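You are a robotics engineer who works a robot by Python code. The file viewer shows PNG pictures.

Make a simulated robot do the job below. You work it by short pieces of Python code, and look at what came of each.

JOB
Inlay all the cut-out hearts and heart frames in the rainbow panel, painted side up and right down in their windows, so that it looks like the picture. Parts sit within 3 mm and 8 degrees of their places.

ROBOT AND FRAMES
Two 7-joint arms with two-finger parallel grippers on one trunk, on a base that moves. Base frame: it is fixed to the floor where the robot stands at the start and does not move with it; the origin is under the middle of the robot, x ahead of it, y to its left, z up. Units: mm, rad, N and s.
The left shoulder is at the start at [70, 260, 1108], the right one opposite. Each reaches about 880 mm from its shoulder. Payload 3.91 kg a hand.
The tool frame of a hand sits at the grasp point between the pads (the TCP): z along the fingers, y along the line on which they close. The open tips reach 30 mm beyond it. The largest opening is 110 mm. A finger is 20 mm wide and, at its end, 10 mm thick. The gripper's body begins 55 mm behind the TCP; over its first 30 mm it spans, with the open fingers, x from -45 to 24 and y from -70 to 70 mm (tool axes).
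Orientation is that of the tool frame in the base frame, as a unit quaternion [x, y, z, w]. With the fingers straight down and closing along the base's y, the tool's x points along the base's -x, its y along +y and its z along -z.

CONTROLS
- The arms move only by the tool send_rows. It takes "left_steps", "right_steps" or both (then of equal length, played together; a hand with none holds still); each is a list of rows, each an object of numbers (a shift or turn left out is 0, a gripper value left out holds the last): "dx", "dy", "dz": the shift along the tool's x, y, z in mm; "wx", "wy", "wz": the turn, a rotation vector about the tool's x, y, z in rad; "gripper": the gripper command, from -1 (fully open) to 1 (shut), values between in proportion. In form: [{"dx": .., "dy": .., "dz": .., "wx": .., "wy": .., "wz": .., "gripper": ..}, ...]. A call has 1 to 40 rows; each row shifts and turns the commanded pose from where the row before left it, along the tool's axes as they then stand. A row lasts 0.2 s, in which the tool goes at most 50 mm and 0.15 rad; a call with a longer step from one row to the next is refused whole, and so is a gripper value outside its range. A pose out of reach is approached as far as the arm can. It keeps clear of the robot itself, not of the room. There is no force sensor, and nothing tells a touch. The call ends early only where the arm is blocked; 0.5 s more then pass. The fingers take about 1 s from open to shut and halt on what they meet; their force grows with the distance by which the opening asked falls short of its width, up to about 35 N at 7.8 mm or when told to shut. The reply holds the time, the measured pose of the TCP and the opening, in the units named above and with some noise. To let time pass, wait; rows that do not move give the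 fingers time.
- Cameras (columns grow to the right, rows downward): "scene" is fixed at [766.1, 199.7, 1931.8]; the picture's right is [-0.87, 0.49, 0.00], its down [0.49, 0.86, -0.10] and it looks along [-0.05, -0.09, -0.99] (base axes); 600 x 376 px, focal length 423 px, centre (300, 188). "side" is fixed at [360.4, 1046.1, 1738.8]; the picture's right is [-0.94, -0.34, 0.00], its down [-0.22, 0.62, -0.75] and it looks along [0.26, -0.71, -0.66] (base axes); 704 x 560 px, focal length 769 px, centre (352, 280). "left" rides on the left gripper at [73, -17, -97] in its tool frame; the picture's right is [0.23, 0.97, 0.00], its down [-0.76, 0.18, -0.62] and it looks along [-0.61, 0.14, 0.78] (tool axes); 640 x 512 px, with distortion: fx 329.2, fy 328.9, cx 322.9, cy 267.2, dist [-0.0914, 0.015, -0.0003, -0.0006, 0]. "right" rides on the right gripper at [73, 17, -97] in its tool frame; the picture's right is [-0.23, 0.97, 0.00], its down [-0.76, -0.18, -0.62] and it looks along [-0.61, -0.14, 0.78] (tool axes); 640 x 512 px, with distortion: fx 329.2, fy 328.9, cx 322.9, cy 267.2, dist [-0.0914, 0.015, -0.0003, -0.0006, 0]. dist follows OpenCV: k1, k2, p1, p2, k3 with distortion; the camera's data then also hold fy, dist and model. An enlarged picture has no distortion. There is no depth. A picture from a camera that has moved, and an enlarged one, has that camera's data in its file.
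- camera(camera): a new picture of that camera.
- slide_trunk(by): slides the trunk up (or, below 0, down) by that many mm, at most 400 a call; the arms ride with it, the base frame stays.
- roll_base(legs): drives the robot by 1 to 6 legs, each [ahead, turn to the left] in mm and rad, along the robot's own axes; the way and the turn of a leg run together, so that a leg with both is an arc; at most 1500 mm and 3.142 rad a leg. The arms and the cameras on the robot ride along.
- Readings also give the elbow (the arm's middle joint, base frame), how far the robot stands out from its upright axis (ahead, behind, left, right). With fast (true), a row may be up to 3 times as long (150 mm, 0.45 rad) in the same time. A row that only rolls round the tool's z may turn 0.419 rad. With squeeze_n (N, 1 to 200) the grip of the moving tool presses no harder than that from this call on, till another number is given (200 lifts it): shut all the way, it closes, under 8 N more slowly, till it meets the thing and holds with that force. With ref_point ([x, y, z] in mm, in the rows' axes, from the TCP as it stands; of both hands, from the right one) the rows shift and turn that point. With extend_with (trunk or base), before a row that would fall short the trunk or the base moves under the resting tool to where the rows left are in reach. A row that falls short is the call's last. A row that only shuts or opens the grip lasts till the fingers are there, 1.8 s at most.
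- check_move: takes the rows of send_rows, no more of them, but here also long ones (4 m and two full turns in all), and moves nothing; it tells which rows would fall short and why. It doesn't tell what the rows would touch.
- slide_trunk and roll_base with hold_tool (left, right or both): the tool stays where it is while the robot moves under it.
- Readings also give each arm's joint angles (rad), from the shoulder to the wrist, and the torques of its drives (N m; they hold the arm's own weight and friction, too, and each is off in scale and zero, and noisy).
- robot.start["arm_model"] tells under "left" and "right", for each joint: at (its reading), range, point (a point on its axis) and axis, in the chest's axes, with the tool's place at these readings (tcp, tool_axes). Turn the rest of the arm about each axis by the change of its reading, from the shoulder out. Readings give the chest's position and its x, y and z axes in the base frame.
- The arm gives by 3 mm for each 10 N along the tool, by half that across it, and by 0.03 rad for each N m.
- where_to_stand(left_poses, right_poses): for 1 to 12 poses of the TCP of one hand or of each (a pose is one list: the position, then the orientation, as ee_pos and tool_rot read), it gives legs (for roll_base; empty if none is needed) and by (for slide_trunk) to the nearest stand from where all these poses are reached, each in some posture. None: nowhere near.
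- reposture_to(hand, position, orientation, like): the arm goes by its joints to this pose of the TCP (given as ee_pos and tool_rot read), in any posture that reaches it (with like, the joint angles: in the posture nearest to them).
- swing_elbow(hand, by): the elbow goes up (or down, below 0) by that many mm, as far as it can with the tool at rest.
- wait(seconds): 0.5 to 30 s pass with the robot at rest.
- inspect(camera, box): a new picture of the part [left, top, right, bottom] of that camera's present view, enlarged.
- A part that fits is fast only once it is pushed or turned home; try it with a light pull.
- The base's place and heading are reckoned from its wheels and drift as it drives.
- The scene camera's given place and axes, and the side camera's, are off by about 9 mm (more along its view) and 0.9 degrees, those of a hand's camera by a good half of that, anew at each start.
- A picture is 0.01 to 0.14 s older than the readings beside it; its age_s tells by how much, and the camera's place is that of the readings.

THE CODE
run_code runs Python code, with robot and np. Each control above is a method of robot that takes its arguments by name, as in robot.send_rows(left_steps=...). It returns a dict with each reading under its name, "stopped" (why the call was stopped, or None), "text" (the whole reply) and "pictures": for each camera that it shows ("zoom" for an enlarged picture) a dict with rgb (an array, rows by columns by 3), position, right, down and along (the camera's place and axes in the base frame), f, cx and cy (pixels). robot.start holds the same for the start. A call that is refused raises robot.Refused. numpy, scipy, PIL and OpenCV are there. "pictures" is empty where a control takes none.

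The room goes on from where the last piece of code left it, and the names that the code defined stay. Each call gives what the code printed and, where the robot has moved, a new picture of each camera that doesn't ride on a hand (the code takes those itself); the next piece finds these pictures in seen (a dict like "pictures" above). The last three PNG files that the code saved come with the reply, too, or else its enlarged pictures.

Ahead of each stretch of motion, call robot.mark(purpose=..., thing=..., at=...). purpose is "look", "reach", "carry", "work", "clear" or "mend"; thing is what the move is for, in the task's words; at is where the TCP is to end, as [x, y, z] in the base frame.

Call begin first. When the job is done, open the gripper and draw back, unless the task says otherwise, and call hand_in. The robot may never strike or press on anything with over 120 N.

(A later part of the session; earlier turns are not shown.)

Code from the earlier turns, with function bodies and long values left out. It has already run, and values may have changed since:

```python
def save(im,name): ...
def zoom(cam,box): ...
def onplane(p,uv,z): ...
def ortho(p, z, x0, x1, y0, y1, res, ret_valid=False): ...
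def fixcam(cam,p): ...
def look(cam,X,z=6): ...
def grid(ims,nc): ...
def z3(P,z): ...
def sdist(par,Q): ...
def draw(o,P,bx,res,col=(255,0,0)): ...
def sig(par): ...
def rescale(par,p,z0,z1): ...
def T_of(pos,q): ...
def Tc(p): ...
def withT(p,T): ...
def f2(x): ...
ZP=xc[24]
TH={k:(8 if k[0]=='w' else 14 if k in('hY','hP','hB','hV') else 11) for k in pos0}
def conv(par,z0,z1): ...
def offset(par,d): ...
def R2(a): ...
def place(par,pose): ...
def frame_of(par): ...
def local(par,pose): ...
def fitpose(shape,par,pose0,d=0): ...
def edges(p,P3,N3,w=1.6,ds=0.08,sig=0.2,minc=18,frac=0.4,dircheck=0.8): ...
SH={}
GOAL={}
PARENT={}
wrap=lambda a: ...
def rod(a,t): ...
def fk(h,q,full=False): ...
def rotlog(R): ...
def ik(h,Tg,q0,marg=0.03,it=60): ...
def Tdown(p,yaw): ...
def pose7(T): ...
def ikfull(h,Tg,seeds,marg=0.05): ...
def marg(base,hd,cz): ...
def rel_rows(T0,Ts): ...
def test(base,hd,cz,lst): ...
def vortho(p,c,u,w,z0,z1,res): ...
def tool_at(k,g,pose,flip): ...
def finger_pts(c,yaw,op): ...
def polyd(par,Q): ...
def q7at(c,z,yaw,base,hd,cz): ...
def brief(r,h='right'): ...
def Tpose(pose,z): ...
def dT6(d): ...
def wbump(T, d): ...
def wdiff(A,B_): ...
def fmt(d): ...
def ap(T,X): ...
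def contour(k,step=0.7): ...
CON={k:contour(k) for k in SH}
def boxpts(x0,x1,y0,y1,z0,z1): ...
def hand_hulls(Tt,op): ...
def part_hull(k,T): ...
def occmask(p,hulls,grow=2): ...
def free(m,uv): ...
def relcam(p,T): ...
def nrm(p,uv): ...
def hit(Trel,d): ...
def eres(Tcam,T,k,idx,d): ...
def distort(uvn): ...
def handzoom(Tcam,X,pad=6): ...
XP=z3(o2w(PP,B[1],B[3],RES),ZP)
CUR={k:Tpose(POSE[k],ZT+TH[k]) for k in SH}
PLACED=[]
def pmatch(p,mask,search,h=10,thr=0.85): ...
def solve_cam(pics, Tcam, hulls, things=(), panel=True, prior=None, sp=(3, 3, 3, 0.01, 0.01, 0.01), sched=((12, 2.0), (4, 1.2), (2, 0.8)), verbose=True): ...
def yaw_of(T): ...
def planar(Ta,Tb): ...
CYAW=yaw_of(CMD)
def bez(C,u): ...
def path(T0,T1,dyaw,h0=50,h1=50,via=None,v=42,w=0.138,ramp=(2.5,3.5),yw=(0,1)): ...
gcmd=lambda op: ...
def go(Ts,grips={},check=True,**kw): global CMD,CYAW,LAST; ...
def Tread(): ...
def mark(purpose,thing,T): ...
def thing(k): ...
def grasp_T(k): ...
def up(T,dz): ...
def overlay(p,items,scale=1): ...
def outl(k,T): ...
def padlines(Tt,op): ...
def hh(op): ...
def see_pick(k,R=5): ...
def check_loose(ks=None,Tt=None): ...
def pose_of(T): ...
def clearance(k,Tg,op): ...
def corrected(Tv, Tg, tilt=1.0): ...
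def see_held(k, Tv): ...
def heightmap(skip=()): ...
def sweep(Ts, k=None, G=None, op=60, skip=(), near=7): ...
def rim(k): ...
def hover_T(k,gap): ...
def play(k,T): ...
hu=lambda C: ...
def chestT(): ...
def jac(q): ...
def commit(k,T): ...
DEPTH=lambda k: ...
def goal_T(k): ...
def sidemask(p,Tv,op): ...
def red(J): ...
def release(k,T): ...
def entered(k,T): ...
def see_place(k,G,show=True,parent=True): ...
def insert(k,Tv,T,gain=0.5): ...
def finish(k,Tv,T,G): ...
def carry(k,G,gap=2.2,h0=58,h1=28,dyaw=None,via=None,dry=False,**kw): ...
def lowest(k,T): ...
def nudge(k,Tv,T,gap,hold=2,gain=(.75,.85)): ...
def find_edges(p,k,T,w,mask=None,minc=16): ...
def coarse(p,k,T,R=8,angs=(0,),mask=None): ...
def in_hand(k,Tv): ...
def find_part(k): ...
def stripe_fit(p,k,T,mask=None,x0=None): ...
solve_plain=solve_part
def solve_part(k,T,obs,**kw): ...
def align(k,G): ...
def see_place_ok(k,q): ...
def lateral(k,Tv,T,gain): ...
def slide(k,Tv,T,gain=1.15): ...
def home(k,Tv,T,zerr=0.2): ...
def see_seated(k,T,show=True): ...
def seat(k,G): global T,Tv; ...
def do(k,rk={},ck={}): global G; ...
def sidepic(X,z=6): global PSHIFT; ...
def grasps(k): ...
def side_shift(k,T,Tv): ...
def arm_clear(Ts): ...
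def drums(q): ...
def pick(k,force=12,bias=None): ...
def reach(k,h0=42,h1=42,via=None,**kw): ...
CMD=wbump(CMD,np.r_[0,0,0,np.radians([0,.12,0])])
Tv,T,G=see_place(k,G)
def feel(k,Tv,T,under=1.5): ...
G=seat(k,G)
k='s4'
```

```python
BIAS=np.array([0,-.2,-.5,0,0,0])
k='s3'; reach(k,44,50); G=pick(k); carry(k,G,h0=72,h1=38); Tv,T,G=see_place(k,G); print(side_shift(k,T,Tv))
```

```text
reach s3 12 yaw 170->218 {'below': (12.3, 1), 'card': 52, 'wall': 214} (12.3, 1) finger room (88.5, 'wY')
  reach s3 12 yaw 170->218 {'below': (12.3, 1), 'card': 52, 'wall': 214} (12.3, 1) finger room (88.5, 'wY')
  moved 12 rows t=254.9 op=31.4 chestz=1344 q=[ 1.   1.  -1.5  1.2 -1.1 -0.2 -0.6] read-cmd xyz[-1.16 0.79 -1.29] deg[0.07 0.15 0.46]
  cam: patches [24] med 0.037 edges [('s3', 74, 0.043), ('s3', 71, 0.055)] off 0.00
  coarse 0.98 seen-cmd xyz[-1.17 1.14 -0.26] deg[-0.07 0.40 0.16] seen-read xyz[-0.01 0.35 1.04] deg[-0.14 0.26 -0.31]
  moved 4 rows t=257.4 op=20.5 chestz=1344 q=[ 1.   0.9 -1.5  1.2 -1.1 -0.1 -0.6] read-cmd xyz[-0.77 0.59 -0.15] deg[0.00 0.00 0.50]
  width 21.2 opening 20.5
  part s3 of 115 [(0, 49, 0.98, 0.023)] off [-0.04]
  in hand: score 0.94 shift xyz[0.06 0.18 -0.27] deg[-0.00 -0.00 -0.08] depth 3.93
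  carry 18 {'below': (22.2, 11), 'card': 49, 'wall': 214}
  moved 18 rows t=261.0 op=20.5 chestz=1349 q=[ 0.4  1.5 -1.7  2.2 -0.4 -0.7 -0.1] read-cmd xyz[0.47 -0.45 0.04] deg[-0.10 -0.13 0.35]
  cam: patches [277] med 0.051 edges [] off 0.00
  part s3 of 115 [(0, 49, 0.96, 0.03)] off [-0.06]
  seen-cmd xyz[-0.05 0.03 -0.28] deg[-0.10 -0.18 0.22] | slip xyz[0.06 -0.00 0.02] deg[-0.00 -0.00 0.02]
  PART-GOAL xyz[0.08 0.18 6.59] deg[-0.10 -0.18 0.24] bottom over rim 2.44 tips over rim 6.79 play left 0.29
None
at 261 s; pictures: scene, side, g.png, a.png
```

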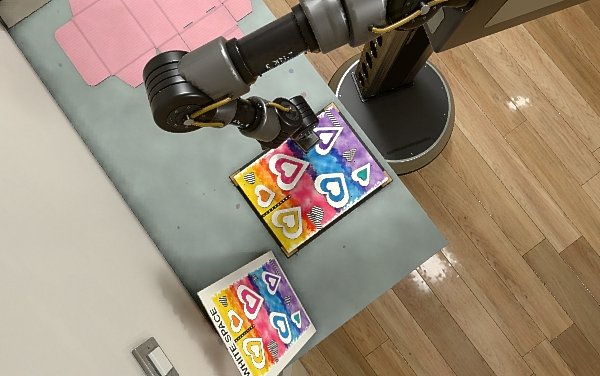

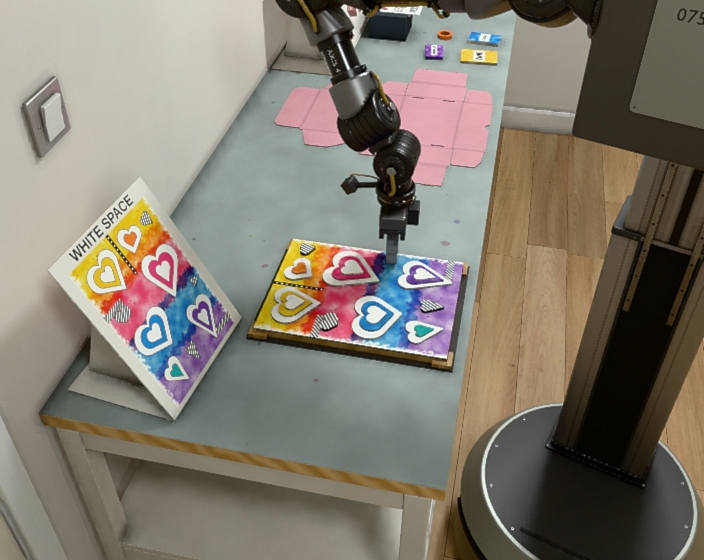

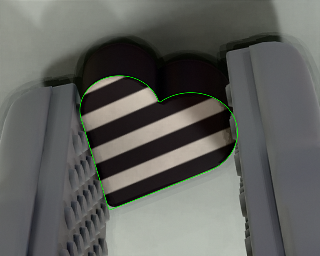

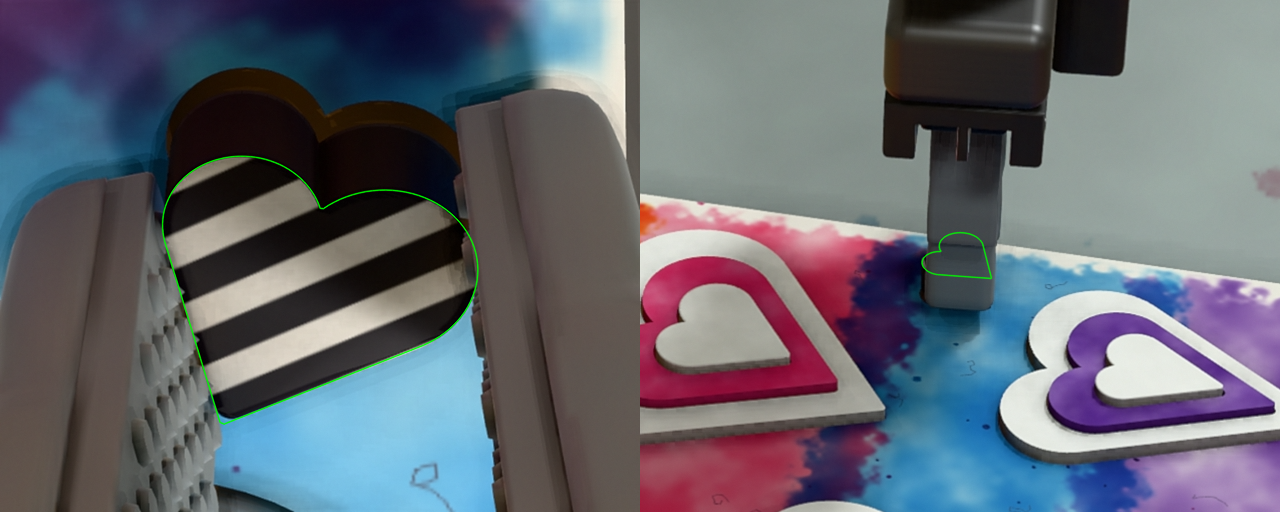

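```python
G=seat(k,G); print(len(PLACED),PLACED)
```

```text
cam: patches [276] med 0.048 edges [] off 0.00
  part s3 of 115 [(0, 49, 0.96, 0.03)] off [-0.06]
  seen-cmd xyz[-0.04 0.03 -0.26] deg[-0.11 -0.18 0.22] | slip xyz[-0.00 -0.00 -0.00] deg[-0.00 -0.00 -0.00]
  PART-GOAL xyz[0.09 0.18 6.61] deg[-0.11 -0.18 0.24] bottom over rim 2.46 tips over rim 6.81 play left 0.29
  side check None
  feel xyz[0.06 -0.05 -4.23] deg[0.00 0.00 -0.04]
  moved 4 rows t=262.0 op=20.5 chestz=1349 q=[ 0.4  1.5 -1.7  2.2 -0.3 -0.7 -0.2] read-cmd xyz[0.10 -1.61 0.47] deg[-0.10 -0.13 0.39]
  seen-cmd xyz[-0.12 -0.10 -0.01] deg[-0.09 -0.17 0.28] | slip xyz[0.01 0.00 0.00] deg[-0.00 -0.00 -0.01]
  PART-GOAL xyz[0.08 0.01 2.63] deg[-0.09 -0.17 0.25] bottom over rim -1.52 tips over rim 2.83 play left 0.37
  entered -1.49
  moved 2 rows t=262.6 op=20.5 chestz=1349 q=[ 0.4  1.5 -1.7  2.2 -0.3 -0.7 -0.2] read-cmd xyz[1.76 -0.02 -0.34] deg[-0.09 -0.24 0.45]
  moved 1 rows t=263.1 op=27.5 chestz=1349 q=[ 0.4  1.5 -1.7  2.2 -0.3 -0.7 -0.2] read-cmd xyz[1.96 -0.13 -0.34] deg[-0.10 -0.13 0.45]
  SEATED? s3 xyz[0.39 -0.28 -0.33] deg[0.00 -0.00 0.30] edge height -0.33..-0.33 play 0.00 [(0, 73, 0.99, 0.03)] of 115 | seen-cmd xyz[0.32 -0.45 0.02] deg[-0.12 -0.17 0.34] None
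20 ['wP', 'cP', 'hP', 'wO', 'hO', 's1', 'wY', 'cY', 'hY', 'wB', 'cB', 'hB', 'wV', 'cV', 'hV', 'wT', 'hT', 's2', 's4', 's3']
at 263 s; pictures: scene, side, a.png
```

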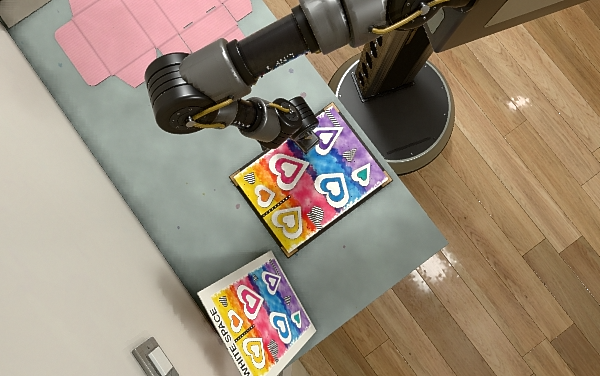

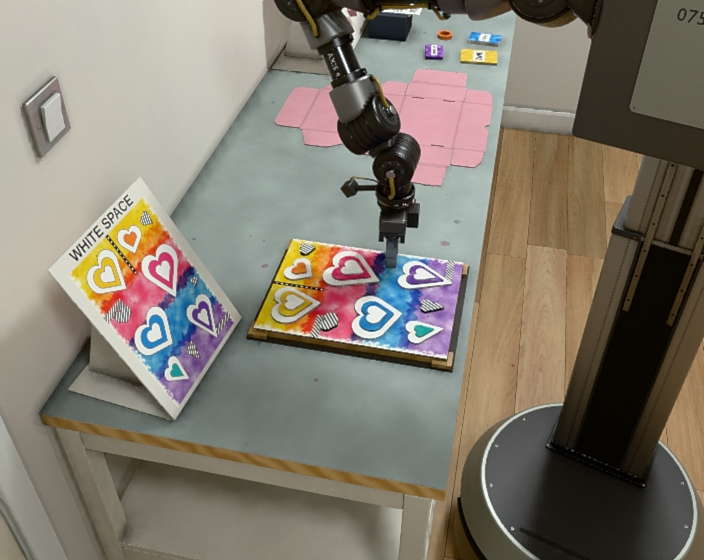

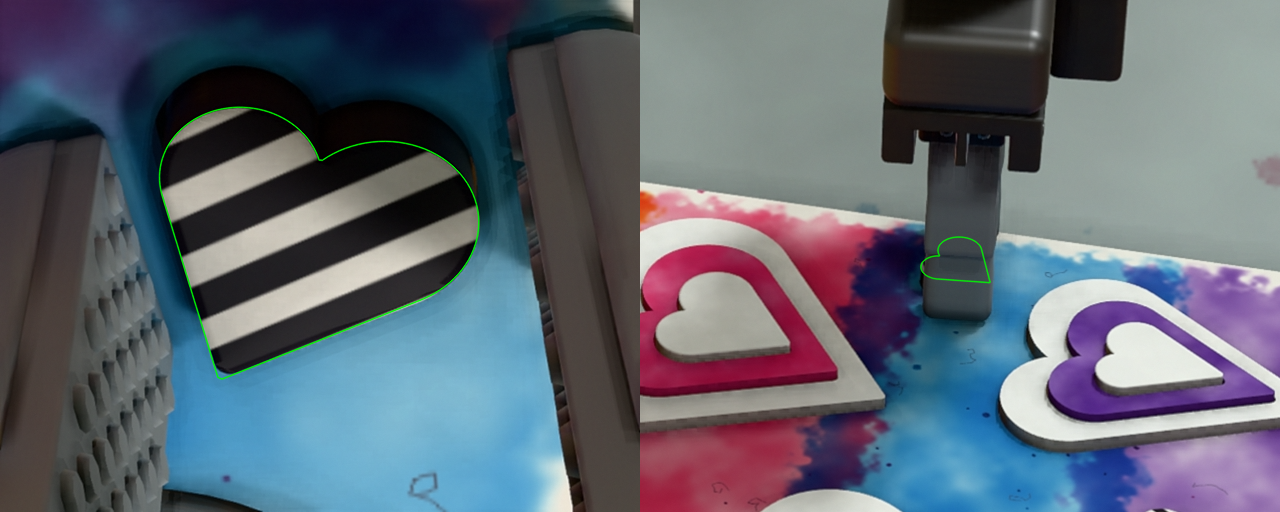

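```python
Tn=Tdown([790,-260,990],CYAW); Ts=path(CMD,Tn,0,60,0.001,ramp=(2.5,3)); print(sweep(Ts,None,None,110),np.array([T_[:3,3] for T_ in Ts]).round(0).T)
mark('clear','rainbow panel',Tn); go(Ts,{5:-1.0},squeeze_n=200)
def anchored(cam,X):
    p=look(cam,X); m=occmask(p,[part_hull(j,CUR[j]) for j in PLACED],3); idx,uv=pmatch(p,m,4); d=np.median(XP[idx,:2]-onplane(p,uv,ZP)[:,:2],0)
    return dict(p,position=p['position']+np.r_[d,0]+([-.04,.12,0] if cam=='side' else 0)),-d
FIN={}
for root in ['wY','wO','wP','wB','wV','wT','s1','s2','s3','s4']:
    X=CUR[root][:3,3]; ps,d1=anchored('scene',X); pd,d2=anchored('side',X)
    for j in ([root] if root[0]=='s' else [c+root[1] for c in 'wch' if c+root[1] in SH]):
        kids=[part_hull(c,CUR[c]) for c in SH if PARENT[c]==j]
        T_,q=solve_plain(j,CUR[j],[(ps,occmask(ps,kids,1),0,.1),(pd,occmask(pd,kids,1),1,.1)],sp=(2,2,2,.05,.05,.05),ws=(1.4,.9,.6),so=.1,verbose=False)
        Tg=Tpose(GOAL[j],ZP-4.15+TH[j]); e=wdiff(T_,Tg); zz=ap(T_,z3(CON[j][0],0))[:,2]-Tg[2,3]; FIN[j]=T_
        print('%s off %.2f mm turn %.2f deg height %.2f (%.2f..%.2f) fit %s'%(j,np.linalg.norm(e[:2]),np.degrees(e[5]),e[2],zz.min(),zz.max(),[(a[1],a[2]) for a in q]))
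print('panel shift',d1,d2)
a=zoom('side',[245,215,475,385]); b=zoom('side',[40,170,250,425]); c=fixcam('scene',zoom('scene',[222,97,400,262]))
save(grid([a['rgb'],b['rgb'],ortho(c,ZP+5,485,895,-75,262,.74)],3)[:,:1900],'a.png')
```

```text
{'below': (29.6, 1), 'card': 252, 'wall': 270} [[ 660.  664.  678.  695.  712.  729.  746.  764.  779.  788.  790.]
 [ -22.  -30.  -55.  -85. -116. -148. -180. -212. -240. -256. -260.]
 [ 856.  878.  901.  919.  934.  948.  961.  973.  983.  989.  990.]]
  moved 11 rows t=265.6 op=109.9 chestz=1345 q=[ 0.4  2.  -2.4  2.   0.3  0.  -0.7] read-cmd xyz[1.56 0.09 1.30] deg[0.03 -0.23 0.45]
wY off 0.48 mm turn -0.23 deg height 0.03 (0.02..0.04) fit [(435, 0.94), (396, 0.98)]
cY off 0.49 mm turn -0.12 deg height -0.05 (-0.08..-0.03) fit [(285, 0.97), (232, 1.0)]
hY off 0.87 mm turn 0.41 deg height 0.00 (-0.02..0.02) fit [(147, 1.0), (147, 1.0)]
wO off 0.46 mm turn -0.09 deg height 0.11 (0.04..0.19) fit [(261, 0.99), (255, 1.0)]
hO off 0.43 mm turn -0.46 deg height 0.11 (0.02..0.18) fit [(131, 0.82), (130, 0.98)]
wP off 0.47 mm turn -0.21 deg height 0.05 (0.01..0.09) fit [(503, 0.99), (498, 1.0)]
cP off 0.76 mm turn 0.16 deg height -0.02 (-0.06..0.01) fit [(345, 0.93), (299, 0.99)]
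hP off 1.00 mm turn 0.09 deg height 0.02 (-0.03..0.07) fit [(191, 1.0), (191, 1.0)]
wB off 0.59 mm turn -0.20 deg height -0.02 (-0.08..0.03) fit [(490, 0.88), (400, 1.0)]
cB off 1.00 mm turn -0.36 deg height -0.02 (-0.05..0.00) fit [(323, 0.84), (285, 0.99)]
hB off 0.76 mm turn -0.45 deg height -0.05 (-0.08..-0.01) fit [(157, 1.0), (157, 1.0)]
wV off 0.40 mm turn -0.37 deg height 0.08 (0.06..0.09) fit [(434, 0.99), (348, 1.0)]
cV off 0.43 mm turn -0.09 deg height -0.12 (-0.16..-0.07) fit [(295, 0.92), (237, 0.97)]
hV off 0.17 mm turn -0.66 deg height 0.03 (-0.04..0.08) fit [(160, 1.0), (160, 1.0)]
wT off 0.20 mm turn 0.21 deg height 0.01 (-0.04..0.06) fit [(272, 0.99), (283, 1.0)]
hT off 0.14 mm turn 0.87 deg height -0.14 (-0.27..-0.02) fit [(138, 0.82), (137, 0.96)]
s1 off 0.38 mm turn 0.03 deg height -0.06 (-0.16..0.03) fit [(77, 0.84), (89, 0.83)]
s2 off 0.42 mm turn 0.14 deg height -0.10 (-0.19..-0.02) fit [(136, 0.71), (125, 0.9)]
s3 off 0.59 mm turn 0.21 deg height 0.03 (-0.06..0.14) fit [(79, 0.94), (86, 0.97)]
s4 off 0.51 mm turn 0.16 deg height -0.09 (-0.16..-0.02) fit [(101, 0.94), (109, 0.86)]
panel shift [0.298 0.409] [0.287 0.36 ]
at 266 s; pictures: scene, side, a.png
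```

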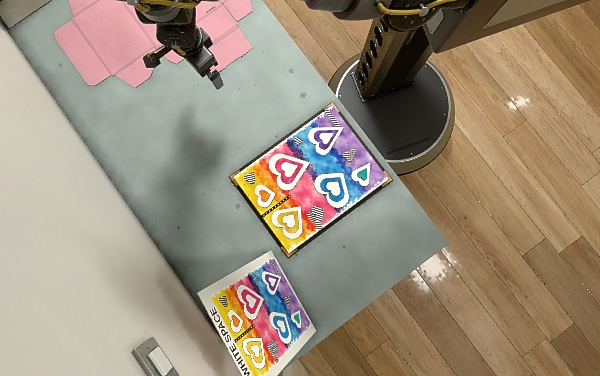

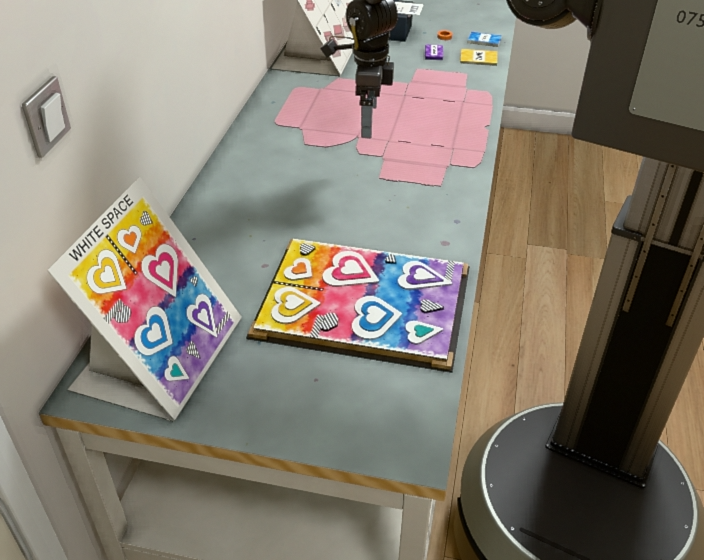

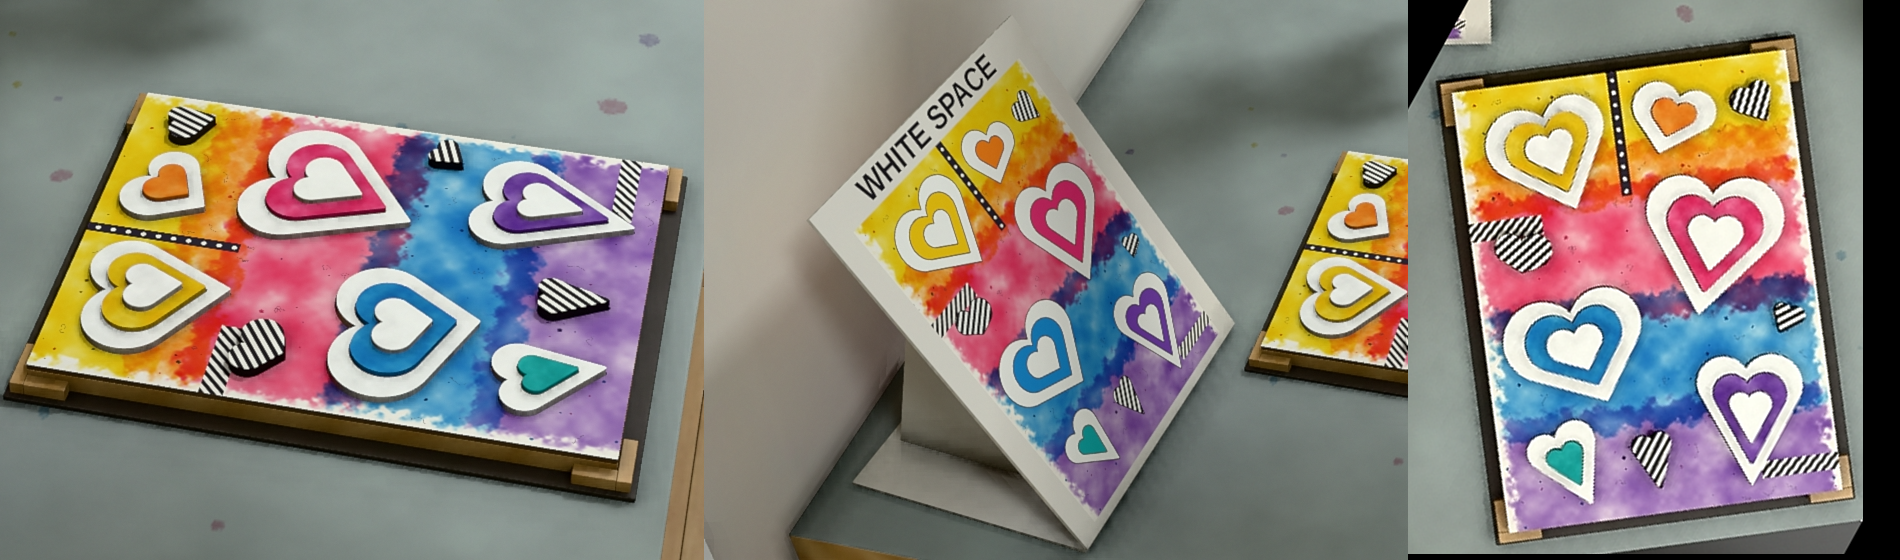

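Request:
hand_in()

```text
Handed in.
```

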